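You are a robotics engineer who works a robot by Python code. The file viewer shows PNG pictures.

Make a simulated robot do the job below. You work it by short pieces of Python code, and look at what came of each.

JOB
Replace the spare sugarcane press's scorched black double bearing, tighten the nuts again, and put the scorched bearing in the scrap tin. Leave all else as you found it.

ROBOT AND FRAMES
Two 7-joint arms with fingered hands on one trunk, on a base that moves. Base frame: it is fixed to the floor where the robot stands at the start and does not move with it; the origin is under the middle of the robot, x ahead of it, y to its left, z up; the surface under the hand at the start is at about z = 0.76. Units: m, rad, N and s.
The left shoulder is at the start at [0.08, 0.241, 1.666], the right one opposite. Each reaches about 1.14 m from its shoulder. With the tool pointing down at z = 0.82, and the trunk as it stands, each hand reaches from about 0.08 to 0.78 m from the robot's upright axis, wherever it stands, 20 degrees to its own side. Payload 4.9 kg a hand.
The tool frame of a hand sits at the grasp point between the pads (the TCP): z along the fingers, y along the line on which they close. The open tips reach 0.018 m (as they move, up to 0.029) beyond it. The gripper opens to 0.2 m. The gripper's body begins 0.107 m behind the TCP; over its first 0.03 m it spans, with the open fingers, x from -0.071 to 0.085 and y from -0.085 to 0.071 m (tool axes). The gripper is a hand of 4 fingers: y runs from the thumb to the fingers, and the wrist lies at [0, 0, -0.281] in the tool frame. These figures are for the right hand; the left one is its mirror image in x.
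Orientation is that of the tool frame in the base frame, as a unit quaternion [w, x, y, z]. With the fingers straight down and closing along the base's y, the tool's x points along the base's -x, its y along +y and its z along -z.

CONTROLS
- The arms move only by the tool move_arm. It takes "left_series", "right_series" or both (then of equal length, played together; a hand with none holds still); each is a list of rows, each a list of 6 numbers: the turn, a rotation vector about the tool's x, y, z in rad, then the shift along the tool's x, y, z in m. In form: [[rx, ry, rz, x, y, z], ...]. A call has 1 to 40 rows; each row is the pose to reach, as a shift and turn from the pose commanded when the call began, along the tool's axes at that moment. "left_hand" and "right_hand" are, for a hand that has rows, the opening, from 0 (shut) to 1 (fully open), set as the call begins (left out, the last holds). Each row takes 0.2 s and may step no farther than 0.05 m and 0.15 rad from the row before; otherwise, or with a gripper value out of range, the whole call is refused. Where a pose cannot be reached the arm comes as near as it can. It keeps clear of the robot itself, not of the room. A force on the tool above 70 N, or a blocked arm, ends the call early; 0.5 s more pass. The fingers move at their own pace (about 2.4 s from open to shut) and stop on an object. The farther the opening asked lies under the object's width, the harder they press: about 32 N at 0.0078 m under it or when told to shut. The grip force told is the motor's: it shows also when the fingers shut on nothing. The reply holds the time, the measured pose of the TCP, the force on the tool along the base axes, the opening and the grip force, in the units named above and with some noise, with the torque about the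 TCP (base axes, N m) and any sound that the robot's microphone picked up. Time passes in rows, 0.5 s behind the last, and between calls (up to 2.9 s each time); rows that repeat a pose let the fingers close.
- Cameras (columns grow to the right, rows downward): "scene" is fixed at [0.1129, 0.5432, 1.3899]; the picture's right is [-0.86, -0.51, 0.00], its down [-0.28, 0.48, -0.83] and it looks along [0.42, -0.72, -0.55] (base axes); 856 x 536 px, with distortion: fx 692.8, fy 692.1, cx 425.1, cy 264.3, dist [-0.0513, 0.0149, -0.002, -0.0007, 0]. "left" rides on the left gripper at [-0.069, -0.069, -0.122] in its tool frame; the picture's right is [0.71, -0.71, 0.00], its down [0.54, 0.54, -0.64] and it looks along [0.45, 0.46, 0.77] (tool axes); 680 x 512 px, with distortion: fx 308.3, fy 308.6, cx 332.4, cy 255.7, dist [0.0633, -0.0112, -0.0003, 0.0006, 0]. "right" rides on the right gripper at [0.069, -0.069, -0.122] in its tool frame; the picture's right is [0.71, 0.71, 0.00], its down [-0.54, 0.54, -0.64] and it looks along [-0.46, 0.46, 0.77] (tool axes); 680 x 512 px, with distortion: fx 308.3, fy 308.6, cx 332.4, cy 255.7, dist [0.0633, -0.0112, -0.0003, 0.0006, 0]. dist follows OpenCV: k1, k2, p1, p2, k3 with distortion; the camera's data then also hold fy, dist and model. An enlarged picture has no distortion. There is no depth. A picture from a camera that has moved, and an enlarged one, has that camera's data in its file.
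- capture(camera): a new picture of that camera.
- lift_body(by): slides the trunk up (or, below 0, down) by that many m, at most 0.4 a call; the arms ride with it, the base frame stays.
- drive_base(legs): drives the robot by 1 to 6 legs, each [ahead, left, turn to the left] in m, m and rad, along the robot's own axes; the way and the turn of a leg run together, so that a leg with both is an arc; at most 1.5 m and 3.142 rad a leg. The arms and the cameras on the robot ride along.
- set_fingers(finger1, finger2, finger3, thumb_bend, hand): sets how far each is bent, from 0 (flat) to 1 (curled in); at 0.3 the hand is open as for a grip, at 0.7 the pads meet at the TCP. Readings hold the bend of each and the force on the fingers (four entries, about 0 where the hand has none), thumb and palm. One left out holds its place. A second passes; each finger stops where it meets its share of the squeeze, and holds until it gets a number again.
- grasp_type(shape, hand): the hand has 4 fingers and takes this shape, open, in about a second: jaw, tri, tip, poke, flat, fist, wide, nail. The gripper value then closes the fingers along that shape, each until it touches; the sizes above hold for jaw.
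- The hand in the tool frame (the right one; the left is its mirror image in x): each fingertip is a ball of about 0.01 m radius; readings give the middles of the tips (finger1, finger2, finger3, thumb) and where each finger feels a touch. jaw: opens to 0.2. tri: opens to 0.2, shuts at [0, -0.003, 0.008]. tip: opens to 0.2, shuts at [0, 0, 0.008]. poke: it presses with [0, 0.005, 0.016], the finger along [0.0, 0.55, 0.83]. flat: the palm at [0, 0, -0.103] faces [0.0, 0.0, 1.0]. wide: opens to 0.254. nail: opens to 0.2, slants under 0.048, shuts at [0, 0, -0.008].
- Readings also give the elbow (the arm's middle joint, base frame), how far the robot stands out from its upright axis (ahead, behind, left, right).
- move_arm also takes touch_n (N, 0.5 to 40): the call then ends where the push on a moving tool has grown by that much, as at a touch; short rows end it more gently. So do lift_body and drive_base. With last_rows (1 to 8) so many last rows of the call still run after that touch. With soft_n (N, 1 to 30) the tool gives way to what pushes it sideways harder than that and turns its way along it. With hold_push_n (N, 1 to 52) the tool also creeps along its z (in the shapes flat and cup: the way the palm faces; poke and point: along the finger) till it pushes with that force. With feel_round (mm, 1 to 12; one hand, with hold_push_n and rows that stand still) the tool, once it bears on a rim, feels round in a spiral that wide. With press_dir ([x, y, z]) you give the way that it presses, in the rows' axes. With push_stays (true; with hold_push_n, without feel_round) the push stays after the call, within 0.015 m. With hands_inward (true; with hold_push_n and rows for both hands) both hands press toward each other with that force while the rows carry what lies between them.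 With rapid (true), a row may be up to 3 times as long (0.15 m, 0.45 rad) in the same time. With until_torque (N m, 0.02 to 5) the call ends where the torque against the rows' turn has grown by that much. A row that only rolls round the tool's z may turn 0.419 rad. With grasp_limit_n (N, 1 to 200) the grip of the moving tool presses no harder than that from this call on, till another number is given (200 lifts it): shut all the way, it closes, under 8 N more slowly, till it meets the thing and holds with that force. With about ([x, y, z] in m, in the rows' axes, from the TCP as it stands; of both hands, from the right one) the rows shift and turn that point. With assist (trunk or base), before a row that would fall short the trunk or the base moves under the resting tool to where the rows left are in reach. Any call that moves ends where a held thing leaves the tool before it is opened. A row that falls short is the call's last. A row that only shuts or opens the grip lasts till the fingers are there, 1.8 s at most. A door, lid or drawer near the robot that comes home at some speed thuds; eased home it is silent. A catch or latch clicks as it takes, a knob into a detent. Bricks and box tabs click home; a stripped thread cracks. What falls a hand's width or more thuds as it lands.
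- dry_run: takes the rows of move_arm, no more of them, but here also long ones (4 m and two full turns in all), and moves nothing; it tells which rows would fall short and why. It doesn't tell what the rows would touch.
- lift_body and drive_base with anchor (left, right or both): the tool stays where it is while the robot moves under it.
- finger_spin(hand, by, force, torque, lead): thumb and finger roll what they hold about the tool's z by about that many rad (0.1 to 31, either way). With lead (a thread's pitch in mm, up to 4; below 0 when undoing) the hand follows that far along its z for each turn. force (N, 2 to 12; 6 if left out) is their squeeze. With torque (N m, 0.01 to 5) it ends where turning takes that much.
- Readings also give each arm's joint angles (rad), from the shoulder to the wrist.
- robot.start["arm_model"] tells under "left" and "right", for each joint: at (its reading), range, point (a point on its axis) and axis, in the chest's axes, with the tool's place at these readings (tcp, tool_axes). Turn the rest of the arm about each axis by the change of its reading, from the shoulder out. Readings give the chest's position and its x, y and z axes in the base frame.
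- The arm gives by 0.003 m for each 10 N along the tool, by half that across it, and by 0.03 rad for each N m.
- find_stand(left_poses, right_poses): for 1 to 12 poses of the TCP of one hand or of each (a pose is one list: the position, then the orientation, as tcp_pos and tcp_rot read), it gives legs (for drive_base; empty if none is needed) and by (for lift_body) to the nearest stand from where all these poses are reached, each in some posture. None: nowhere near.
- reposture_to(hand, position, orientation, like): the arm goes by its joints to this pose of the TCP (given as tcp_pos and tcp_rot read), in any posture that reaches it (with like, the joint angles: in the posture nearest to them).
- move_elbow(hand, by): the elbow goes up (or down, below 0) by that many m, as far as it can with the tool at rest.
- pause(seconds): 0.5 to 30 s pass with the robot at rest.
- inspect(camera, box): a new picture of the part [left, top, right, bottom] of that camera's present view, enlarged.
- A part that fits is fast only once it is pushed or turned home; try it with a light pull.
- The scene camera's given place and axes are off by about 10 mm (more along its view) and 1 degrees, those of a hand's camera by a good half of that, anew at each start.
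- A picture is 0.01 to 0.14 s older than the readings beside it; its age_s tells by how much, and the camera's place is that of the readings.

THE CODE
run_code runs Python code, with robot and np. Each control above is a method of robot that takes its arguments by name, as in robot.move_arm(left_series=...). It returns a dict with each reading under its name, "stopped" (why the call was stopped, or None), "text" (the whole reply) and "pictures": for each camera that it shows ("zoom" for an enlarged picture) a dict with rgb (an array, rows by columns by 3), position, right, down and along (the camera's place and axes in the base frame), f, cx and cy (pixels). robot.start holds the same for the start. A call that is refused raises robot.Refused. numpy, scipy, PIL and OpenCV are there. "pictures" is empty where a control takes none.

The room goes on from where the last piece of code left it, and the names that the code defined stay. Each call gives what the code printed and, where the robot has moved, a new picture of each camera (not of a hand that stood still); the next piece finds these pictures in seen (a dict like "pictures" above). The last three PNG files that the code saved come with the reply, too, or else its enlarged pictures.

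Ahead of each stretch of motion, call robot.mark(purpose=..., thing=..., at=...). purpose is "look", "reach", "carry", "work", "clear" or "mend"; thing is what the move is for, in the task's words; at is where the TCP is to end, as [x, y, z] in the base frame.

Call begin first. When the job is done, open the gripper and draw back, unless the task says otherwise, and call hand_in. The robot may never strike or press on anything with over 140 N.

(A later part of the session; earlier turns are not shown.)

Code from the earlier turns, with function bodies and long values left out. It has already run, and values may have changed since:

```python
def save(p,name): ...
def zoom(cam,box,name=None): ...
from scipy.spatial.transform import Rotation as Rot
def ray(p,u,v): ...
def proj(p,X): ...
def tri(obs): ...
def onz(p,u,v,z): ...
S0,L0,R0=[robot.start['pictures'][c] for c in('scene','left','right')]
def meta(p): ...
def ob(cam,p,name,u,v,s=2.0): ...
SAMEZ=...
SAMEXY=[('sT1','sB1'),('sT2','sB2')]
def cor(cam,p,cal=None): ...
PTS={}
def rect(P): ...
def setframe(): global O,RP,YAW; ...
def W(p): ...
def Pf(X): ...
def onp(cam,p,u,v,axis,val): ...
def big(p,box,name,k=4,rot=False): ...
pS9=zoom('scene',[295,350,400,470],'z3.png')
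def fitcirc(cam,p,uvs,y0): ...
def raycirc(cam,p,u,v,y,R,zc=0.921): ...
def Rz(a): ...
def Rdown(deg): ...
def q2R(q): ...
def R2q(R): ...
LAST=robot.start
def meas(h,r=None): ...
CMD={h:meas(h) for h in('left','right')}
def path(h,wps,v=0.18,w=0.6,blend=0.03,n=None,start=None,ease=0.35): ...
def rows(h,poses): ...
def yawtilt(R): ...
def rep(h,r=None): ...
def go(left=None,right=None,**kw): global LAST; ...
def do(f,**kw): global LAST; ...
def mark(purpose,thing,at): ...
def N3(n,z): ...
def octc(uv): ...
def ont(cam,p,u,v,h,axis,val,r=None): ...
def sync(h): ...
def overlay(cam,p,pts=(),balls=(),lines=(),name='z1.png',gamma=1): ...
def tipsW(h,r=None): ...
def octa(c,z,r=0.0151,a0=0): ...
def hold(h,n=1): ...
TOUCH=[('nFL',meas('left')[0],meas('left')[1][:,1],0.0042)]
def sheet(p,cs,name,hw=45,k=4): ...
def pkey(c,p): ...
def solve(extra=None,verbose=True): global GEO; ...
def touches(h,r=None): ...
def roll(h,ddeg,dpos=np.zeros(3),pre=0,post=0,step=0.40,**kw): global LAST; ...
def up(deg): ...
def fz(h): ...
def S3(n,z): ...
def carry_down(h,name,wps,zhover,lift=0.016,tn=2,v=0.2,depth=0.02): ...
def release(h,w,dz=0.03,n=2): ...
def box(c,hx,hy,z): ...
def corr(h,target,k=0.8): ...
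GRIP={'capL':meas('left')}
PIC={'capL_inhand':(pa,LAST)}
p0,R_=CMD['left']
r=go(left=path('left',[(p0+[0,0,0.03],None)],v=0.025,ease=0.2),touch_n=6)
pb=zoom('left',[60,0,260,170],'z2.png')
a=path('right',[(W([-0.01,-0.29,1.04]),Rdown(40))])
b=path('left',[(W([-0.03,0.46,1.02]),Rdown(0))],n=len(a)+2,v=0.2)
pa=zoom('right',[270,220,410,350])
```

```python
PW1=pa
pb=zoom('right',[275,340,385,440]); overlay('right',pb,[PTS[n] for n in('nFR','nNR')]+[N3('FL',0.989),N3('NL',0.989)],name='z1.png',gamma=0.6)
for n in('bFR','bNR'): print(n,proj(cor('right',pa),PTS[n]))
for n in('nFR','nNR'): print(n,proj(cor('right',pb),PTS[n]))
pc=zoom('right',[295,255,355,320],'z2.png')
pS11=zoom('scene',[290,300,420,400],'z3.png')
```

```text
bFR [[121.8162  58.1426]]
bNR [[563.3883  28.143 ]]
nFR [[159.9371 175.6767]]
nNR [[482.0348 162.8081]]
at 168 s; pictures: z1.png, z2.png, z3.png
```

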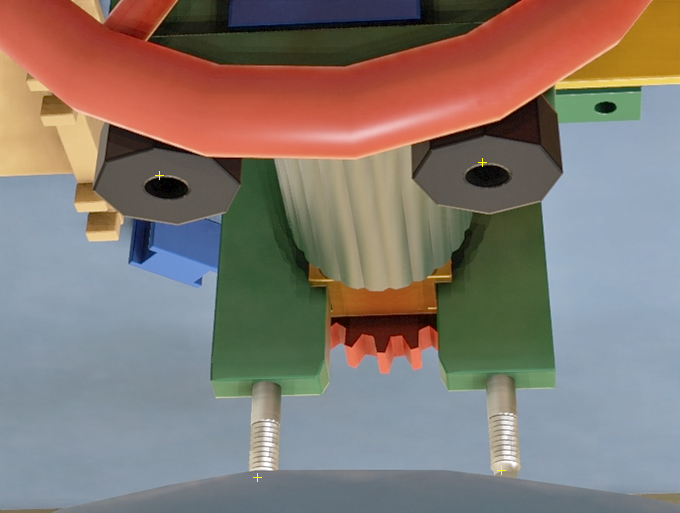

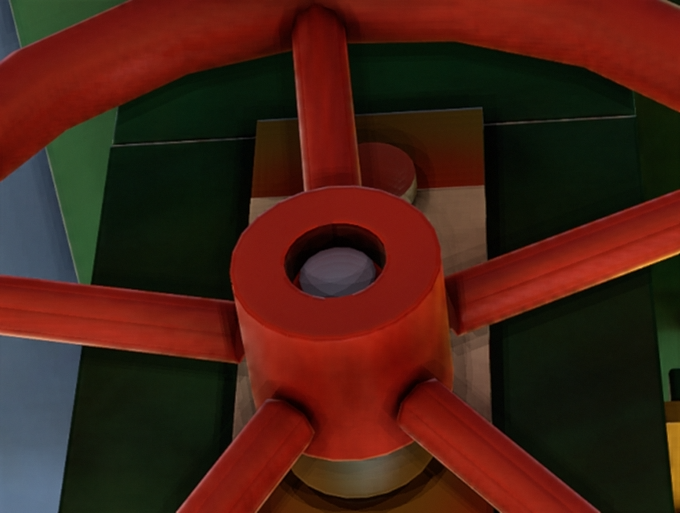

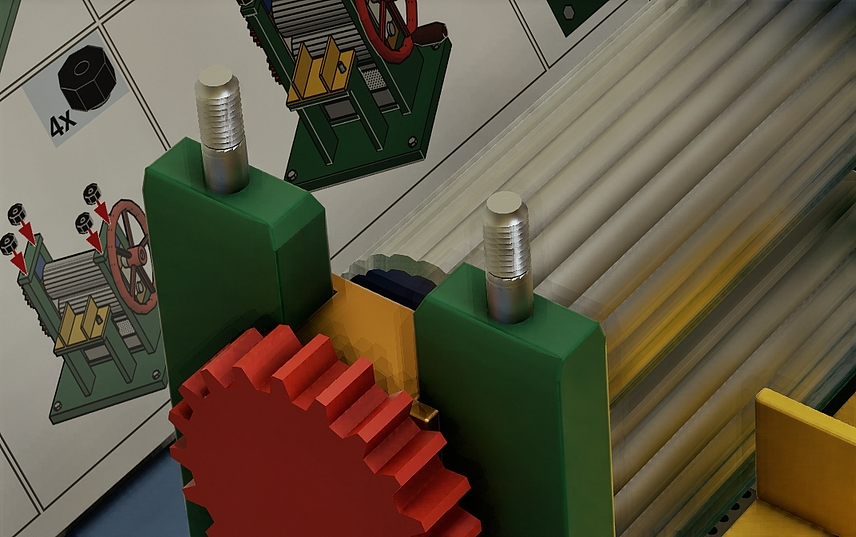

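```python
for a in [(pa,'bFR',128,61),(pa,'bNR',569,33),(pb,'nFR',167,187),(pb,'nNR',487,175)]: ob('right',*a)
for a in [(pS11,'stFL',216,76),(pS11,'stNL',505,202)]: ob('scene',*a)
SAMEZ.append(['stFL','stNL']); SAMEXY+= [('stFL','nFL'),('stNL','nNL')]
TOUCH.append(('nFL',np.zeros(3),np.array([0,0,1.]),0.9937))
s=solve(rect); setframe(); print(O,np.degrees(YAW))
for n in('nFL','nNL','nFR','nNR','stFL','bFL','sB1','sB2','sT1','poBL'): print(n,PTS[n],Pf(PTS[n]))
print('upper gear',fitcirc('scene',pS9,[(245,109),(261,95),(286,88),(316,92),(349,106),(384,130),(416,164),(441,202),(458,243),(238,135),(243,168),(256,203),(279,240),(406,320),(434,317)],0.105))
print('hub face',fitcirc('right',pc,[(231,268),(441,255),(332,187),(338,338),(262,210),(410,205),(262,318),(412,312)],-0.13))
print('bore',fitcirc('right',pc,[(285,265),(386,257),(334,223),(336,298)],-0.13))
print('hub centre at z axis',onp('right',pc,335.5,261,2,0.921),'inner end top',onp('right',pc,352,459,2,0.935),'collar top', onp('right',pc,360,497,2,0.933))
print('handle',onp('right',pa,265,135,1,-0.122),onp('right',R0,318,216,1,-0.18))
```

```text
cost 33.29145232466013
{'scene': array([-0.0038, -0.0001, -0.009 , -0.0066, -0.0063,  0.0025]), 'left': array([-0.0038,  0.0025,  0.0001,  0.0009, -0.0045,  0.0008]), 'right': array([ 0.0114,  0.0025,  0.0047,  0.0004, -0.0024, -0.0009])} [ 0.1046 -0.0194  0.0098  0.0914 -0.0578  0.0106  0.0103]
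big left nFL [ 1.7047 -2.9707]
big left nNL [3.367  1.8068]
caps [-0.3 -0.2 -0.8 -0.  -0.  -0.5  0.2 -0.1  0.6 -0.1  0.4  0.2 -0.4  0.4  0.6  0.3  0.7 -0.4 -0.4 -0.1  0.   0.8  0.   0.4 -0.1  0.6]
touch [-0.0008, 0.0002, 0.0008, -0.0]
sd nFL [0.0003 0.0003 0.0004]
[0.431  0.0844 0.    ] -2.631911320956569
nFL [0.4668 0.1615 0.9937] [0.0323 0.0786 0.9937]
nNL [0.4026 0.1643 0.9936] [-0.032   0.0785  0.9936]
nFR [0.4592 0.0045 0.9937] [ 0.0319 -0.0785  0.9937]
nNR [0.3952 0.0073 0.9938] [-0.0322 -0.0786  0.9938]
stFL [0.4667 0.1615 0.9895] [0.0322 0.0787 0.9895]
bFL [0.5006 0.186  0.7789] [0.0649 0.1047 0.7789]
sB1 [ 0.7121 -0.3895  0.7579] [ 0.3026 -0.4605  0.7579]
sB2 [ 0.6919 -0.4236  0.7579] [ 0.284  -0.4955  0.7579]
sT1 [ 0.7121 -0.3895  0.8154] [ 0.3026 -0.4605  0.8154]
poBL [0.5907 0.192  0.7643] [0.1546 0.1148 0.7643]
upper gear (array([0.1055, 0.9209, 0.0311]), np.float64(0.000789034828693469))
hub face (array([-0.123 ,  0.9132,  0.0153]), np.float64(0.0005317904088309369))
bore (array([-0.1234,  0.9136,  0.0075]), np.float64(0.00010146465755428956))
hub centre at z axis [-0.001  -0.1307  0.921 ] inner end top [-0.001  -0.1044  0.935 ] collar top [-0.0011 -0.0933  0.933 ]
handle [ 0.0064 -0.122   0.8506] [ 0.2174 -0.18    0.4407]
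at 168 s; pictures: none, as the robot has not moved
```

```python
def Rx(deg): return RP@Rot.from_rotvec([np.radians(deg),0,0]).as_matrix()@RP.T
RH=Rx(90)@Rdown(-45)
print(RP.T@RH)
ps=path('right',[(W([-0.005,-0.26,0.975]),Rx(45)@Rdown(-5)),(W([0,-0.21,0.921]),RH),(W([0,-0.165,0.921]),RH)],v=0.15,w=0.65)
print(len(ps)); print(robot.dry_run(right_series=rows('right',ps+[(W([0,-0.135,0.921]),RH)]))['text'])
print(LAST['right_joint angles'])
print('table right edge',[onz(cor('scene',S0),*uv,0.76) for uv in [(690,262),(397,175),(540,219)]],[onz(cor('right',R0),*uv,0.76) for uv in [(192,0),(120,112),(55,220),(150,293)]])
r=robot.capture(camera='scene'); S1=r['pictures']['scene']
big(S1,(500,200,856,536),'z1.png',3)
```

```text
[[-0.7071  0.7071 -0.    ]
 [ 0.      0.      1.    ]
 [ 0.7071  0.7071 -0.    ]]
22
every row is in reach
right fingertips at the last pose, as now bent (base frame): [[0.345, -0.039, 0.999], [0.499, -0.045, 0.999], [0.499, -0.045, 0.845], [0.345, -0.039, 0.844]]
[-0.176, -0.271, 0.054, 2.185, 0.016, -1.909, -2.098]
table right edge [array([ 0.218 , -0.4792,  0.76  ]), array([ 0.8063, -0.5038,  0.76  ]), array([ 0.4875, -0.485 ,  0.76  ])] [array([ 0.3909, -0.4884,  0.76  ]), array([ 0.5429, -0.4979,  0.76  ]), array([ 0.7624, -0.5034,  0.76  ]), array([ 0.8197, -0.3389,  0.76  ])]
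at 168 s; pictures: scene, z1.png
```

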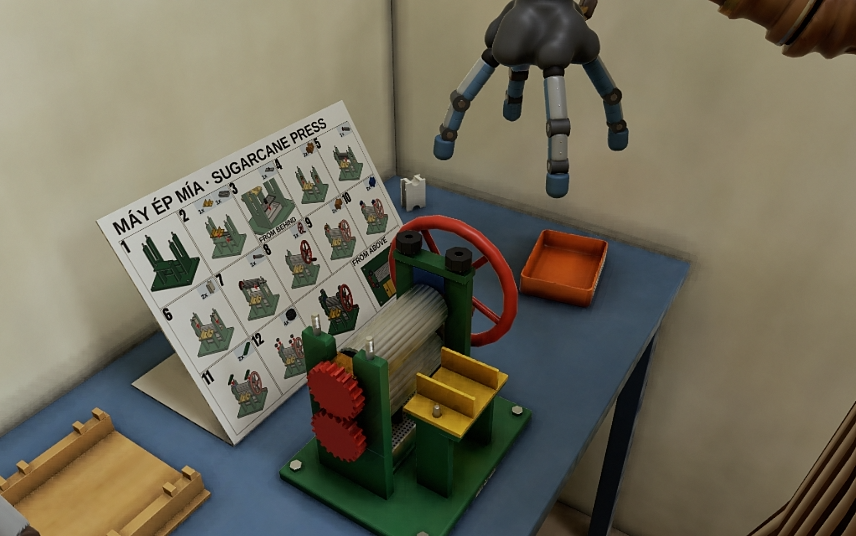

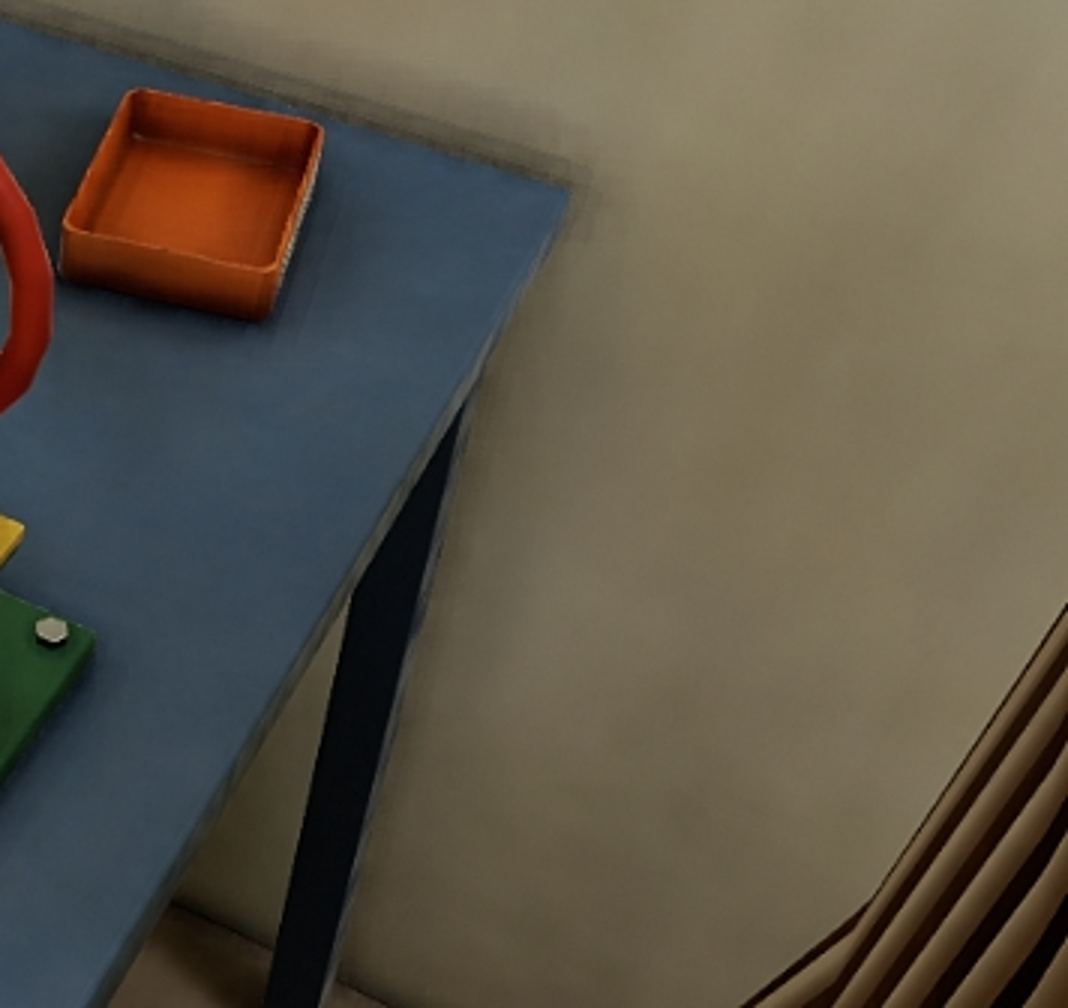

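```python
print('wall foot',[onz(cor('scene',S1),*uv,0.0) for uv in [(558.3,501),(591.7,516),(629,535)]])
mark('reach','handwheel',W([0,-0.135,0.921]))
ps=path('right',[(W([-0.005,-0.265,0.985]),Rx(42)@Rdown(-5))],v=0.15,w=0.65)
go(right=ps,right_hand=0.24); print(LAST['right_elbow'],LAST['right_joint angles'])
```

```text
wall foot [array([ 0.3754, -0.5061,  0.    ]), array([ 0.2912, -0.5055,  0.    ]), array([ 0.1992, -0.4988,  0.    ])]
right t 171.3 P [-0.0085 -0.2658  0.9851] err mm [-3.5 -0.6  0.1] yaw,tilt -3.59 [ -1.63 -38.  ] F [0.5, 0.8, 0.2] T [0.04, -0.03, -0.04] w 0.05 gf 0.2 ff [0.0, 0.1, 0.0, 0.0, 0.1, 0.0] stop None
["right joints allow a turn about the tool's z of: [5.061, -1.396]"]
[0.0084, -0.2348, 1.2204] [0.175, -0.25, 0.155, 1.857, 0.754, -1.785, -1.67]
at 171 s; pictures: scene, right
```

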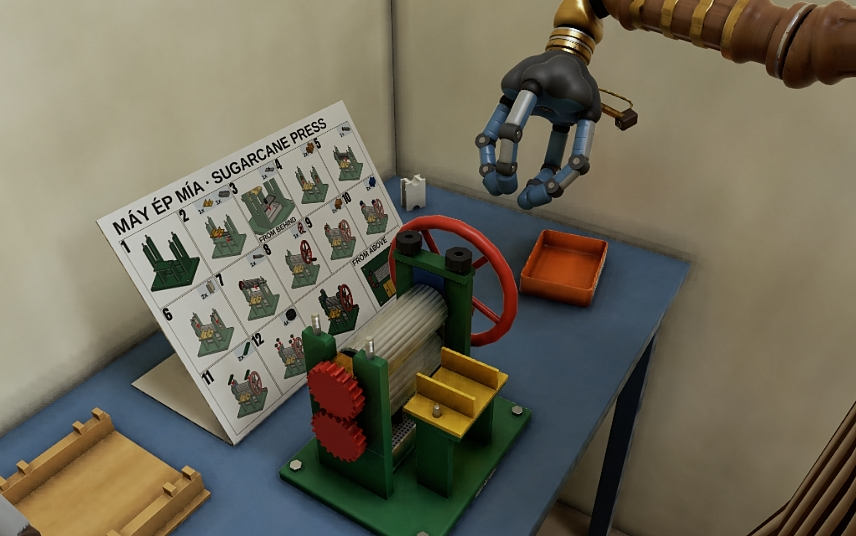

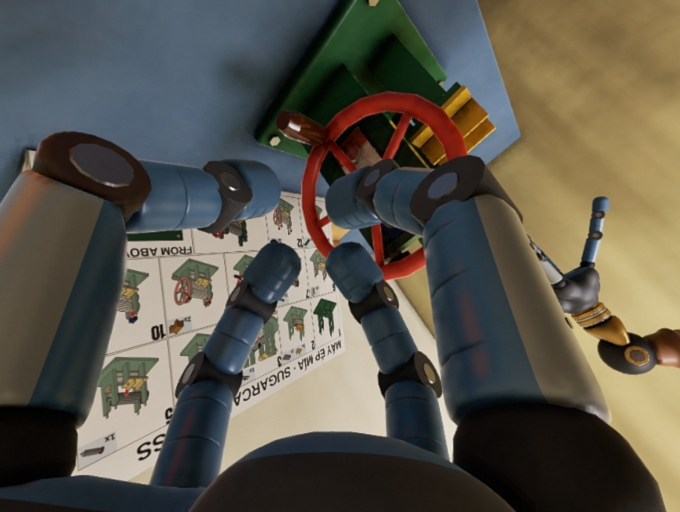

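```python
ps=path('right',[(W([0.002,-0.20,0.925]),RH),(W([0.002,-0.162,0.921]),RH)],v=0.12,w=0.65)
go(right=ps); print(LAST['right_elbow'],LAST['right_joint angles'])
print('axes',RP.T@meas('right')[1])
pa=zoom('right',[230,130,430,330])
def circ(y,r,c=(0,0.921)): return [W([c[0]+r*np.cos(a),y,c[1]+r*np.sin(a)]) for a in np.linspace(0,2*np.pi,49)]
overlay('right',pa,[W([0,-0.1307,0.921])],[(t,0.01) for t in tipsW('right')],[circ(-0.1307,0.0148)],name='z1.png',gamma=0.7)
ps_=zoom('scene',[400,170,600,350]); overlay('scene',ps_,[W([0,-0.1307,0.921])],[(t,0.01) for t in tipsW('right')],[circ(-0.1307,0.0148),circ(-0.1125,0.08)],name='z2.png',gamma=0.7)
```

```text
right t 174.4 P [-0.     -0.1614  0.9208] err mm [-2.   0.7 -0.2] yaw,tilt 0.26 [ -2.36 -57.25] F [0.7, -0.1, 0.2] T [0.02, 0.03, -0.02] w 0.0482 gf 0.0 ff [0.0, 0.1, 0.0, 0.1, 0.0, 0.0] stop None
["right joints allow a turn about the tool's z of: [4.363, -1.396]"]
[0.1356, -0.2607, 1.2186] [0.211, 0.04, 0.147, 0.834, 1.361, -1.808, -1.51]
axes [[-0.7075  0.7067 -0.0047]
 [-0.0032  0.0035  1.    ]
 [ 0.7068  0.7075 -0.0002]]
at 174 s; pictures: scene, right, z1.png, z2.png
```

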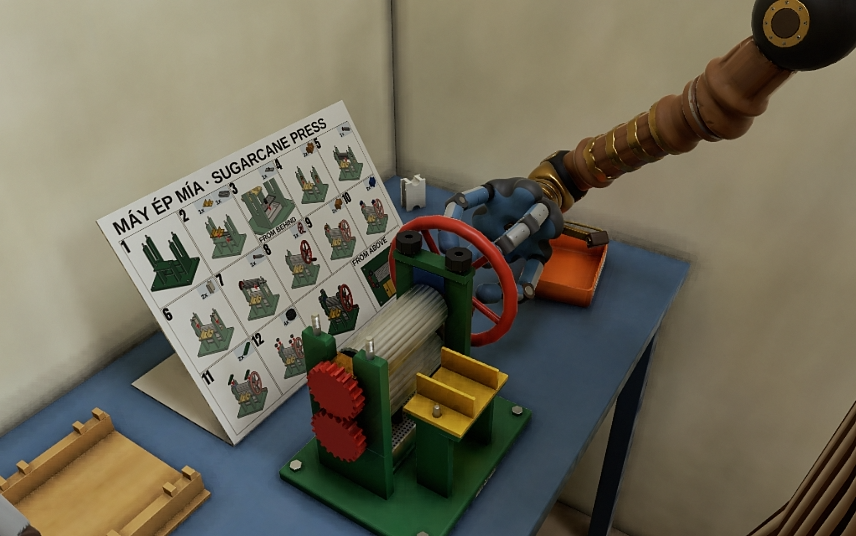

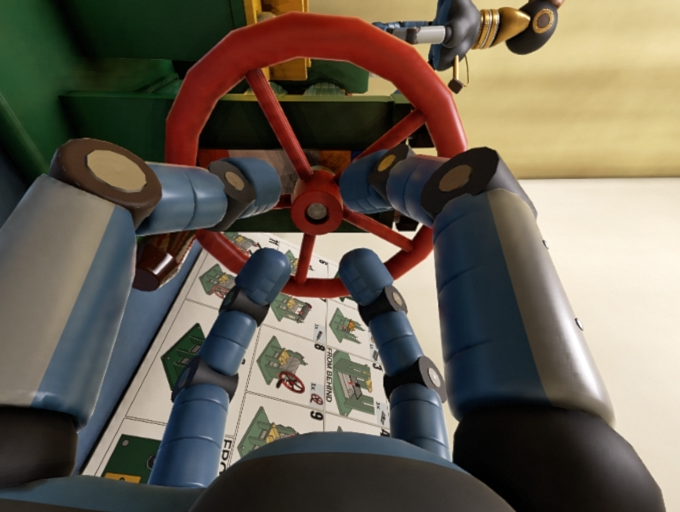

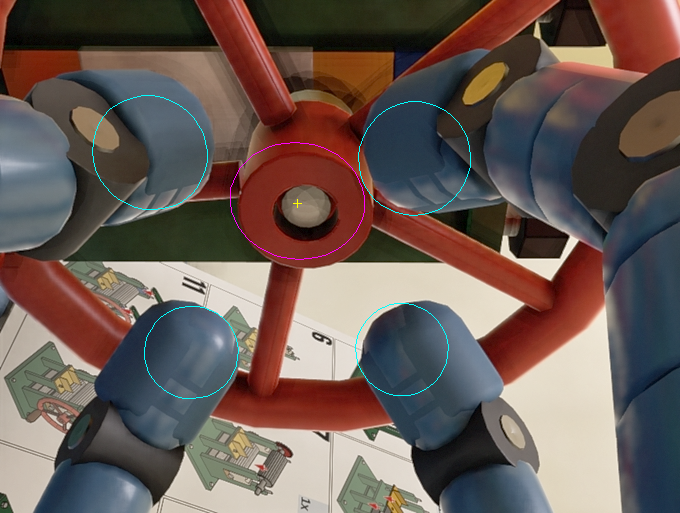

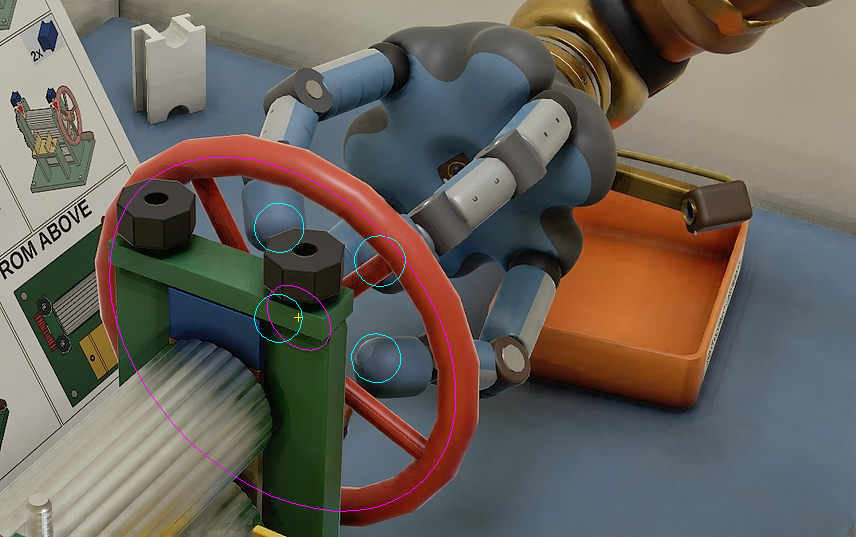

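```python
print('hub',Pf(tri([(cor('right',pa),306,210),(cor('right',pc),335.5,261)])[0]),tri([(cor('right',pa),306,210),(cor('right',pc),335.5,261)])[1])
PW2=pa
p0,R_=CMD['right']; tg=W([0.002,-0.132,0.922])
r=go(right=[(p0+(tg-p0)*k,R_) for k in np.linspace(1/8,1,8)],right_hand=0.19,touch_n=3); print(LAST['right_touch'])
if r['stopped']: CMD['right']=(W([0.002,Pf(meas('right')[0])[1],0.922]),R_)
go(right=hold('right',2),right_hand=0.0); print(LAST['right_touch'],LAST['right_fingertips'])
pa=zoom('right',[230,130,430,330],'z1.png')
```

```text
hub [-0.0008 -0.1336  0.9232] [0.0006, 0.0006]
right t 176.0 P [-0.0006 -0.1491  0.9222] err mm [0. 0. 0.] yaw,tilt 0.09 [ -2.54 -57.24] F [-0.4, 0.3, -0.3] T [-0.02, 0.07, -0.01] w 0.0386 gf 0.0 ff [0.1, 0.1, 0.0, 0.0, 0.1, 0.1] stop stopped in row 6 (right hand): the force on the tool changed by as much as was asked; the commanded pose now lies on the row's line, as far along as the tool got
["right joints allow a turn about the tool's z of: [4.363, -1.396]", "stopped in row 6 (right hand): the force on the tool changed by as much as was asked; the commanded pose now lies on the row's line, as far along as the tool got"]
Traceback (most recent call last):
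  File "code53", line 5, in <module>
    r=go(right=[(p0+(tg-p0)*k,R_) for k in np.linspace(1/8,1,8)],right_hand=0.19,touch_n=3); print(LAST['right_touch'])
                                                                                                   ~~~~^^^^^^^^^^^^^^^
KeyError: 'right_touch'
at 176 s; pictures: scene, right
```

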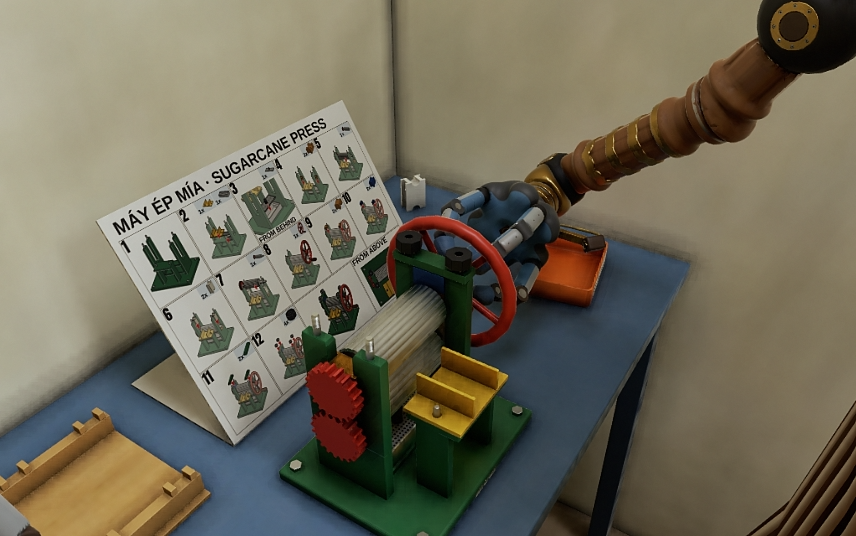

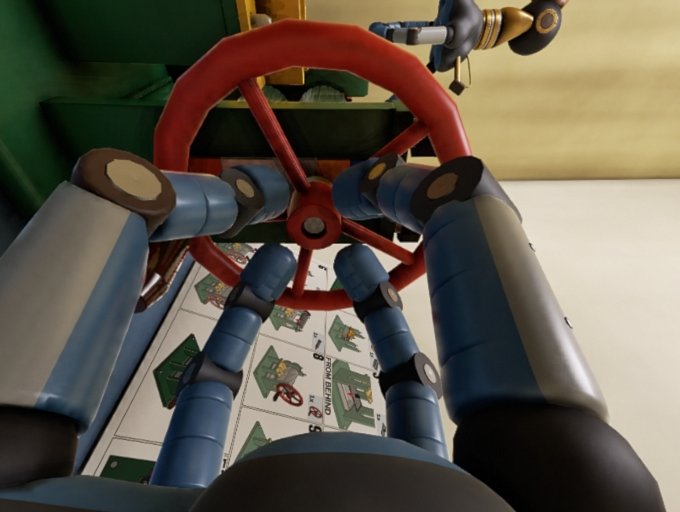

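```python
print(LAST['right_fingertips'])
pa=zoom('right',[230,130,430,330])
overlay('right',pa,[W([0,-0.1307,0.922])],[(t,0.01) for t in tipsW('right')],[circ(-0.1307,0.0148,(0,0.922))],name='z1.png',gamma=0.7)
pb=zoom('right',[60,160,280,380]); overlay('right',pb,name='z2.png',gamma=0.6)
ps_=zoom('scene',[400,170,600,350]); overlay('scene',ps_,[W([0,-0.1307,0.921])],[(t,0.01) for t in tipsW('right')],[circ(-0.1307,0.0148),circ(-0.1125,0.08)],name='z3.png',gamma=0.7)
```

```text
[[0.0278, 0.0005, 0.0082], [0.0004, 0.0293, 0.0075], [-0.0281, -0.0001, 0.0085], [0.0003, -0.0292, 0.0082]]
at 176 s; pictures: z1.png, z2.png, z3.png
```

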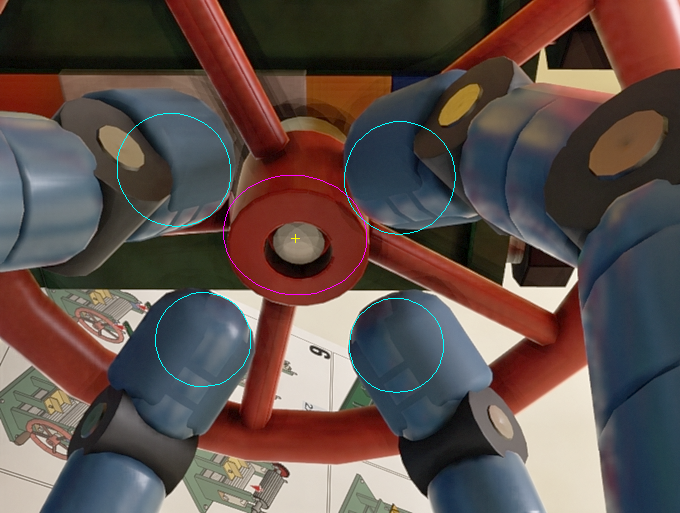

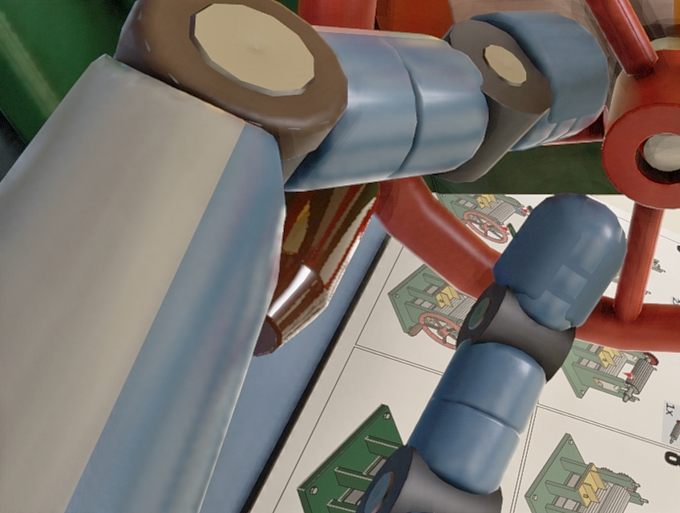

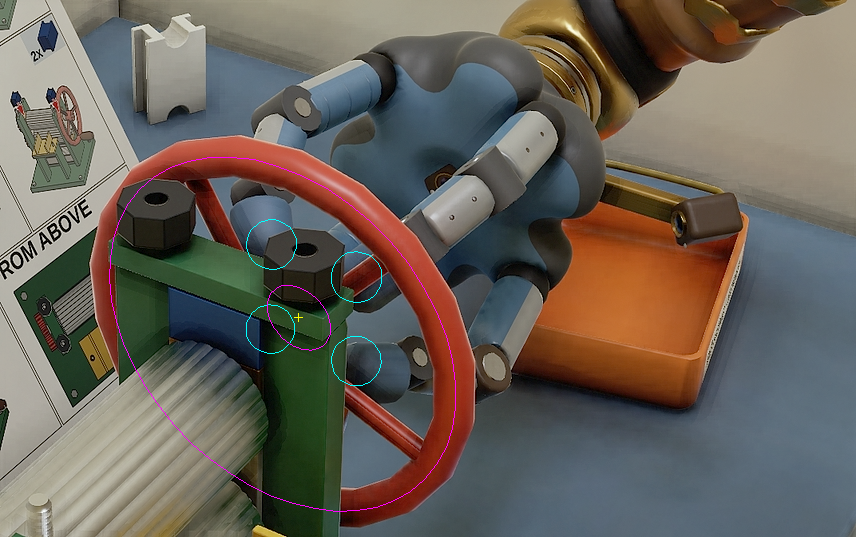

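```python
CMD['right']=(meas('right')[0],RH)
p0,R_=CMD['right']; tg=W([0.0005,-0.131,0.9225])
r=go(right=[(p0+(tg-p0)*k,R_) for k in np.r_[0,np.linspace(1/6,1,6)]],right_hand=0.22,touch_n=4); print(LAST.get('right_touch'))
if r['stopped']: CMD['right']=(W([0.0005,Pf(meas('right')[0])[1],0.9225]),R_)
pa=zoom('right',[230,130,430,330],'z1.png')
```

```text
right t 178.1 P [-0.0001 -0.137   0.9212] err mm [0. 0. 0.] yaw,tilt 0.09 [ -2.54 -57.24] F [0.1, 0.1, -0.6] T [0.03, 0.01, -0.01] w 0.0441 gf 0.1 ff [0.0, 0.0, 0.0, 0.0, 0.1, 0.0] stop stopped in row 7 (right hand): the force on the tool changed by as much as was asked; the commanded pose now lies on the row's line, as far along as the tool got
["right joints allow a turn about the tool's z of: [4.363, -1.396]", "stopped in row 7 (right hand): the force on the tool changed by as much as was asked; the commanded pose now lies on the row's line, as far along as the tool got"]
None
at 178 s; pictures: scene, right, z1.png
```

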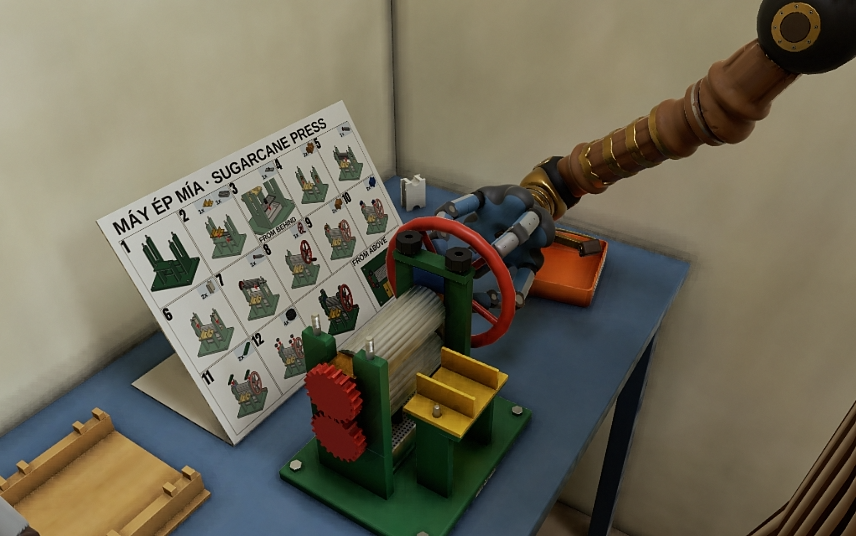

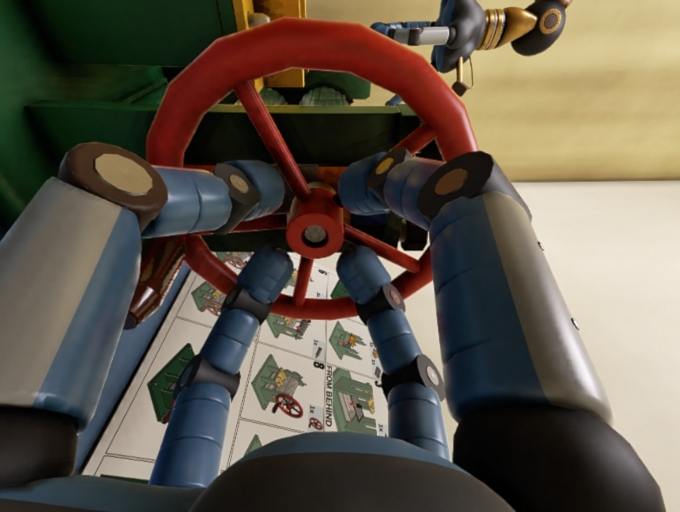

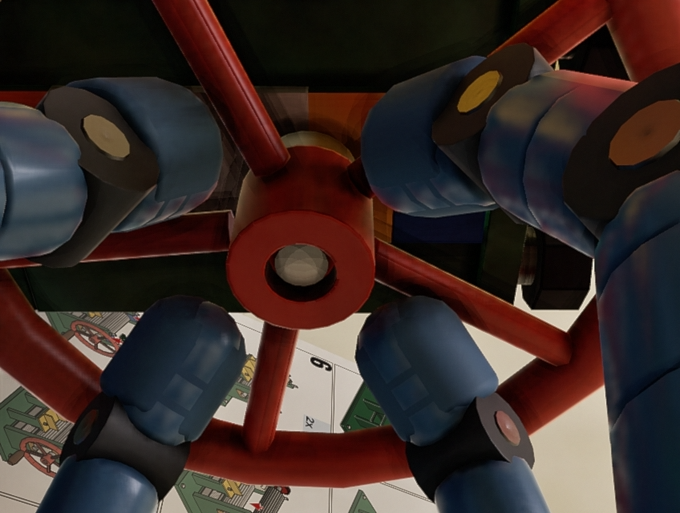

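```python
print('hub face',onp('right',pa,302,269,0,0.0))
CMD['right']=(W([0.001,Pf(meas('right')[0])[1],0.9225]),RH)
mark('reach','handwheel',W([0,-0.117,0.9225]))
go(right=path('right',[(W([0.001,-0.152,0.9225]),RH)],n=2))
go(right=hold('right',1),right_hand=1.0); print(LAST['right_fingertips'])
r=go(right=path('right',[(W([0.001,-0.116,0.9225]),RH)],n=7),touch_n=4); print(LAST.get('right_touch'))
pa=zoom('right',[100,0,560,400]); overlay('right',pa,[W([0,-0.1307,0.922])],[(t,0.01) for t in tipsW('right')],[circ(-0.1307,0.0148,(0,0.922)),circ(-0.1125,0.08)],name='z1.png',gamma=0.7)
ps_=zoom('scene',[360,170,600,370]); overlay('scene',ps_,[W([0,-0.1307,0.921])],[(t,0.01) for t in tipsW('right')],[circ(-0.1125,0.08)],name='z2.png',gamma=0.7)
```

```text
hub face [ 0.     -0.1305  0.9247]
right t 179.0 P [ 0.0005 -0.152   0.9224] err mm [-0.5 -0.  -0.1] yaw,tilt 0.09 [ -2.54 -57.24] F [0.3, 0.6, 0.3] T [0.01, -0.01, -0.04] w 0.0439 gf 0.0 ff [0.0, 0.0, 0.1, 0.0, 0.0, 0.1] stop None
["right joints allow a turn about the tool's z of: [4.363, -1.396]"]
right t 181.2 P [ 0.0002 -0.1519  0.9224] err mm [-0.8  0.2 -0.1] yaw,tilt 0.09 [ -2.54 -57.24] F [-0.8, -0.1, 0.2] T [0.0, 0.01, 0.0] w 0.1993 gf 0.1 ff [0.0, 0.1, 0.0, 0.0, 0.0, 0.1] stop None
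["right joints allow a turn about the tool's z of: [4.363, -1.396]"]
[[0.1094, -0.0003, 0.0077], [0.0003, 0.1101, 0.0085], [-0.1105, -0.0002, 0.0069], [0.0006, -0.1103, 0.0075]]
right t 183.3 P [-0.0004 -0.1167  0.9221] err mm [-1.4 -0.7 -0.4] yaw,tilt 0.26 [ -2.36 -57.25] F [0.7, -0.3, 0.1] T [0.0, -0.01, 0.0] w 0.1993 gf 0.0 ff [0.0, 0.1, 0.0, 0.0, 0.0, 0.0] stop None
["right joints allow a turn about the tool's z of: [4.363, -1.396]"]
None
at 183 s; pictures: scene, right, z1.png, z2.png
```

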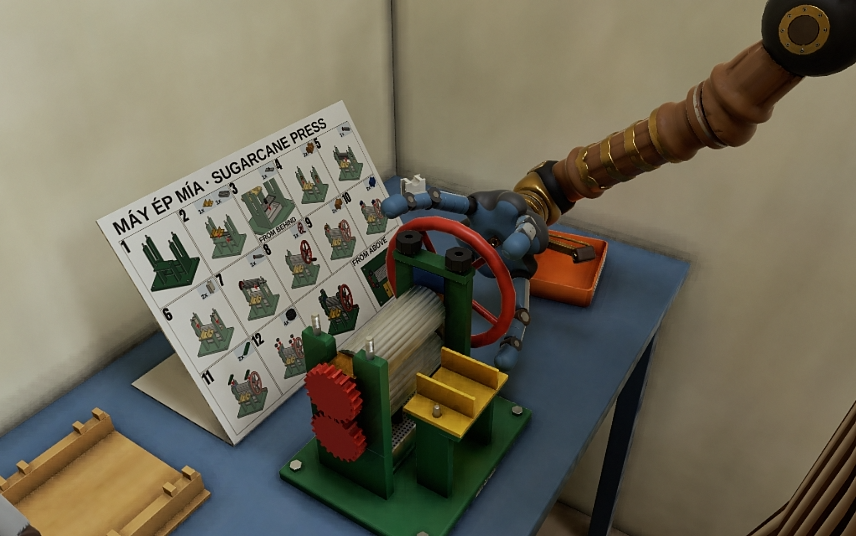

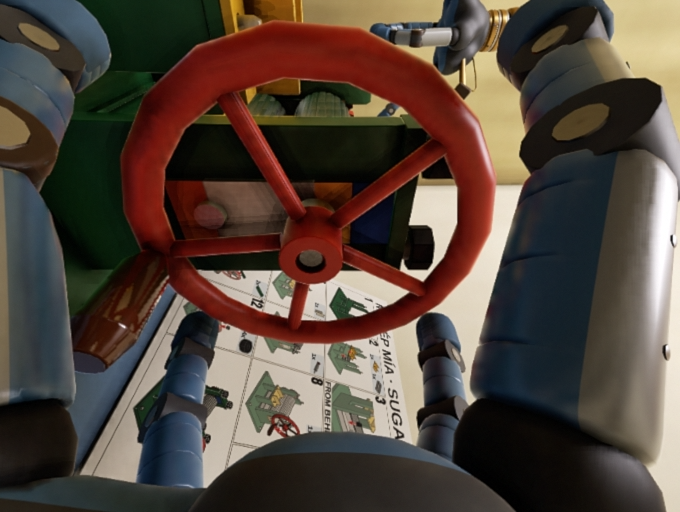

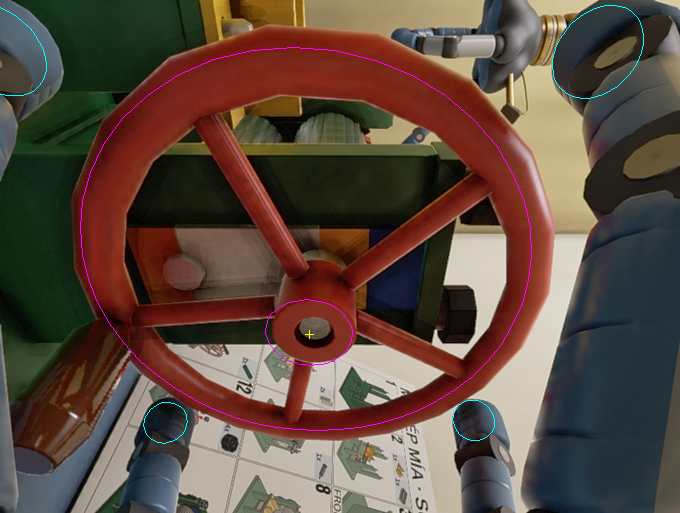

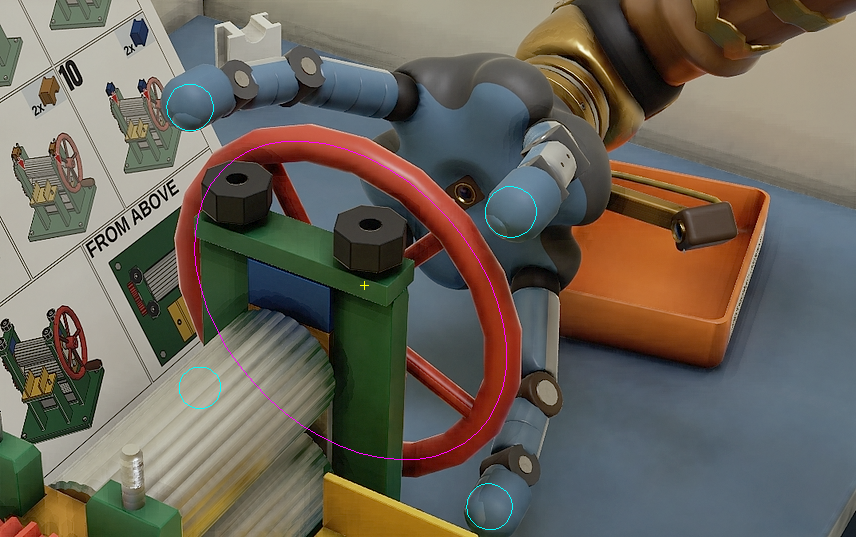

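```python
go(right=path('right',[(W([0.0014,-0.1115,0.9232]),RH)],n=2))
go(right=hold('right',2),right_hand=0.0,grasp_limit_n=25); print(LAST.get('right_touch'),LAST['right_fingertips'])
GRIP['wheel']=meas('right')
PIC['wheel_on']=zoom('right',[230,170,410,330],'z1.png')
mark('work','handwheel',W([0,-0.15,0.922]))
p0,R_=CMD['right']
r=go(right=[(p0+RP@[0,-0.002*k,0],R_) for k in range(1,7)],touch_n=25); print(LAST.get('right_touch'),LAST['right_fingertips'])
pa=zoom('right',[230,170,410,330],'z2.png'); ps_=zoom('scene',[290,200,560,420],'z3.png')
```

```text
right t 184.0 P [-0.0005 -0.1104  0.9232] err mm [-1.8  1.1  0. ] yaw,tilt 0.09 [ -2.54 -57.24] F [-0.1, -0.3, 0.9] T [-0.04, 0.02, 0.02] w 0.1993 gf 0.0 ff [0.0, 0.0, 0.0, 0.1, 0.0, 0.0] stop None
["right joints allow a turn about the tool's z of: [4.363, -1.396]"]
right t 186.1 P [-0.0006 -0.1099  0.9232] err mm [-1.9  1.6  0. ] yaw,tilt -0.0 [ -2.48 -57.24] F [-0.4, 2.9, 0.7] T [-0.09, -0.01, 0.09] w 0.1671 gf 24.7 ff [22.9, 22.6, 22.8, 0.1, 23.2, 0.0] stop None
["right joints allow a turn about the tool's z of: [4.363, -1.396]"]
[[0.0844, 0.0, 0.0013], [0.0004, 0.0871, 0.0012], [-0.089, -0.0005, 0.0009], [0.0011, -0.0868, -0.0014]] [[0.09, -0.0005, 0.0082], [0.0003, 0.0919, 0.0086], [-0.093, -0.0001, 0.0089], [-0.0003, -0.0936, 0.0089]]
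right t 187.8 P [ 0.0002 -0.1238  0.9222] err mm [-1.2 -0.3 -1. ] yaw,tilt -0.02 [ -2.62 -57.24] F [-1.0, -0.3, 0.2] T [0.01, 0.01, -0.02] w 0.1658 gf 25.1 ff [22.7, 21.9, 23.2, 0.0, 24.2, 0.0] stop None
["right joints allow a turn about the tool's z of: [4.363, -1.396]", 'heard: pop']
[[0.0843, 0.0002, 0.0], [-0.0002, 0.087, -0.0004], [-0.0891, -0.0013, 0.0008], [0.001, -0.0877, -0.0008]] [[0.0885, 0.0001, 0.0075], [0.0003, 0.0919, 0.0086], [-0.093, -0.0001, 0.0089], [-0.0003, -0.0936, 0.0089]]
at 188 s; pictures: scene, right, z1.png, z2.png, z3.png
```

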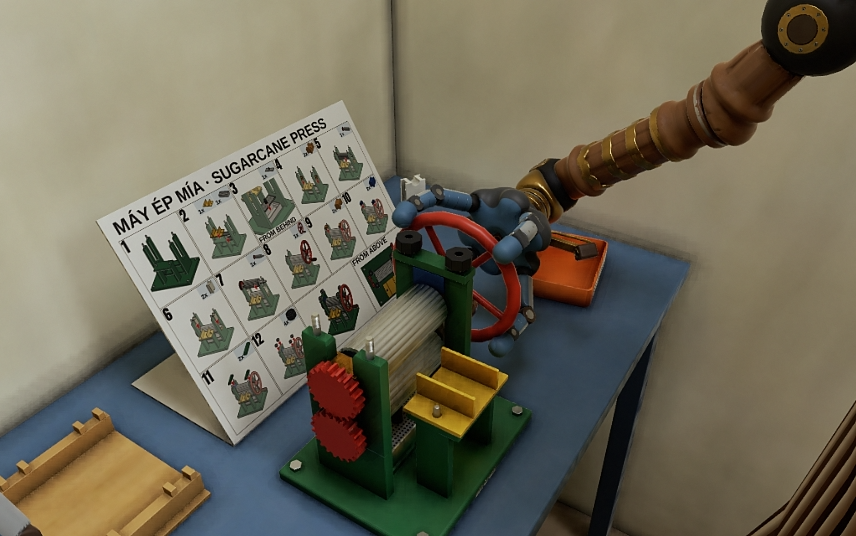

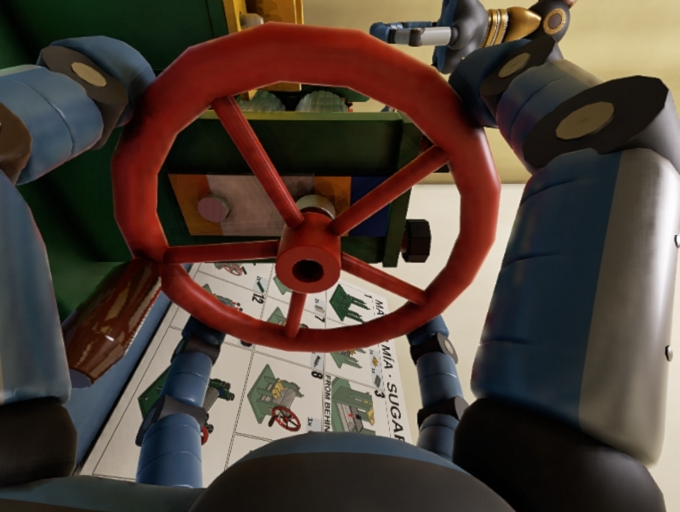

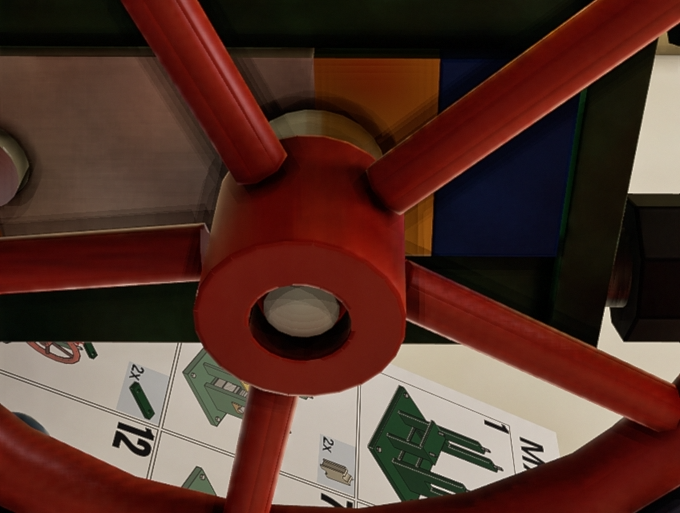

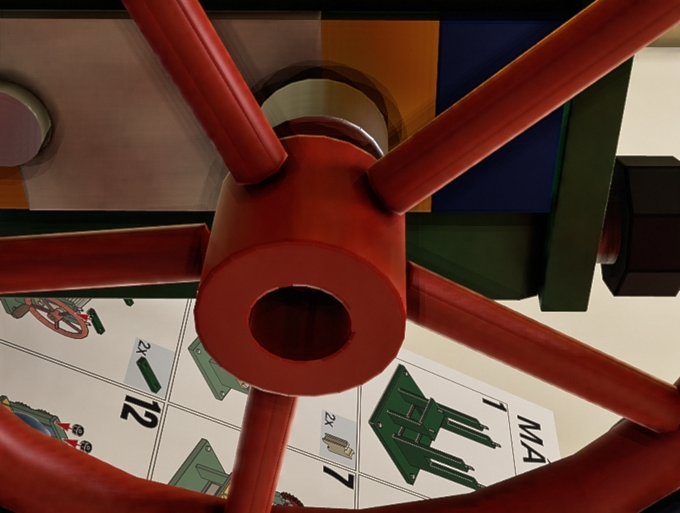

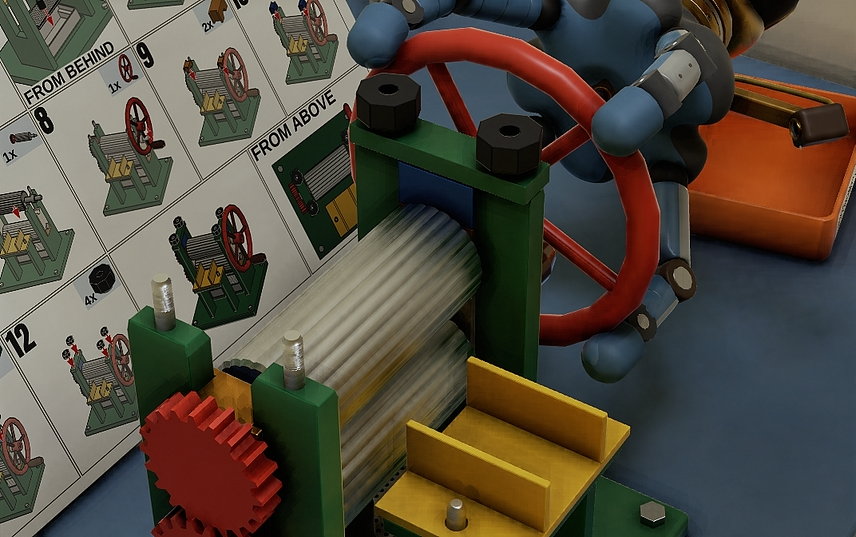

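```python
TIN=np.mean([Pf(PTS[n]) for n in('t1','t2','t3','t4')],0); e=Pf(PTS['t1'])-Pf(PTS['t2'])+Pf(PTS['t4'])-Pf(PTS['t3']); TINYAW=np.degrees(np.arctan2(e[1],e[0])); print(TIN,TINYAW)
WHEEL_ON_CMD=(W([0.0014,-0.1115,0.9232]),RH)
mark('carry','handwheel',W([TIN[0],TIN[1],0.80]))
p0,R_=CMD['right']
a=path('right',[(p0+RP@[0,-0.026,0],None)],v=0.03,ease=0.1)
r=go(right=a,touch_n=12)
PIC['shaft']=zoom('right',[230,130,410,290],'z1.png'); print(LAST.get('right_touch'))
if not r['stopped']:
    ps=path('right',[(W([0,-0.19,0.925]),RH),(W([-0.008,-0.28,0.94]),Rx(50)@Rdown(-58)),(W([TIN[0],TIN[1]+0.02,0.90]),Rdown(TINYAW-90)),(W([TIN[0],TIN[1],0.84]),Rdown(TINYAW-90))],v=0.12,w=0.55)
    print(len(ps),robot.dry_run(right_series=rows('right',ps))['text'])
```

```text
[-0.0256 -0.4253  0.7925] 10.983821937396682
right t 189.4 P [ 0.0006 -0.15    0.9224] err mm [-0.8 -0.5 -0.8] yaw,tilt 0.1 [ -2.41 -57.25] F [0.7, 0.2, 0.0] T [0.05, 0.0, -0.05] w 0.1654 gf 25.3 ff [23.1, 21.2, 24.8, 0.0, 26.8, 0.0] stop None
["right joints allow a turn about the tool's z of: [4.363, -1.396]"]
[[0.0845, -0.0007, -0.0007], [0.0001, 0.0869, -0.0002], [-0.0886, -0.0012, -0.0005], [-0.0001, -0.0883, -0.0006]]
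23 every row is in reach
right fingertips at the last pose, as now bent (base frame): [[0.371, -0.251, 0.832], [0.475, -0.325, 0.832], [0.398, -0.432, 0.831], [0.293, -0.353, 0.831]]
at 189 s; pictures: scene, right, z1.png
```

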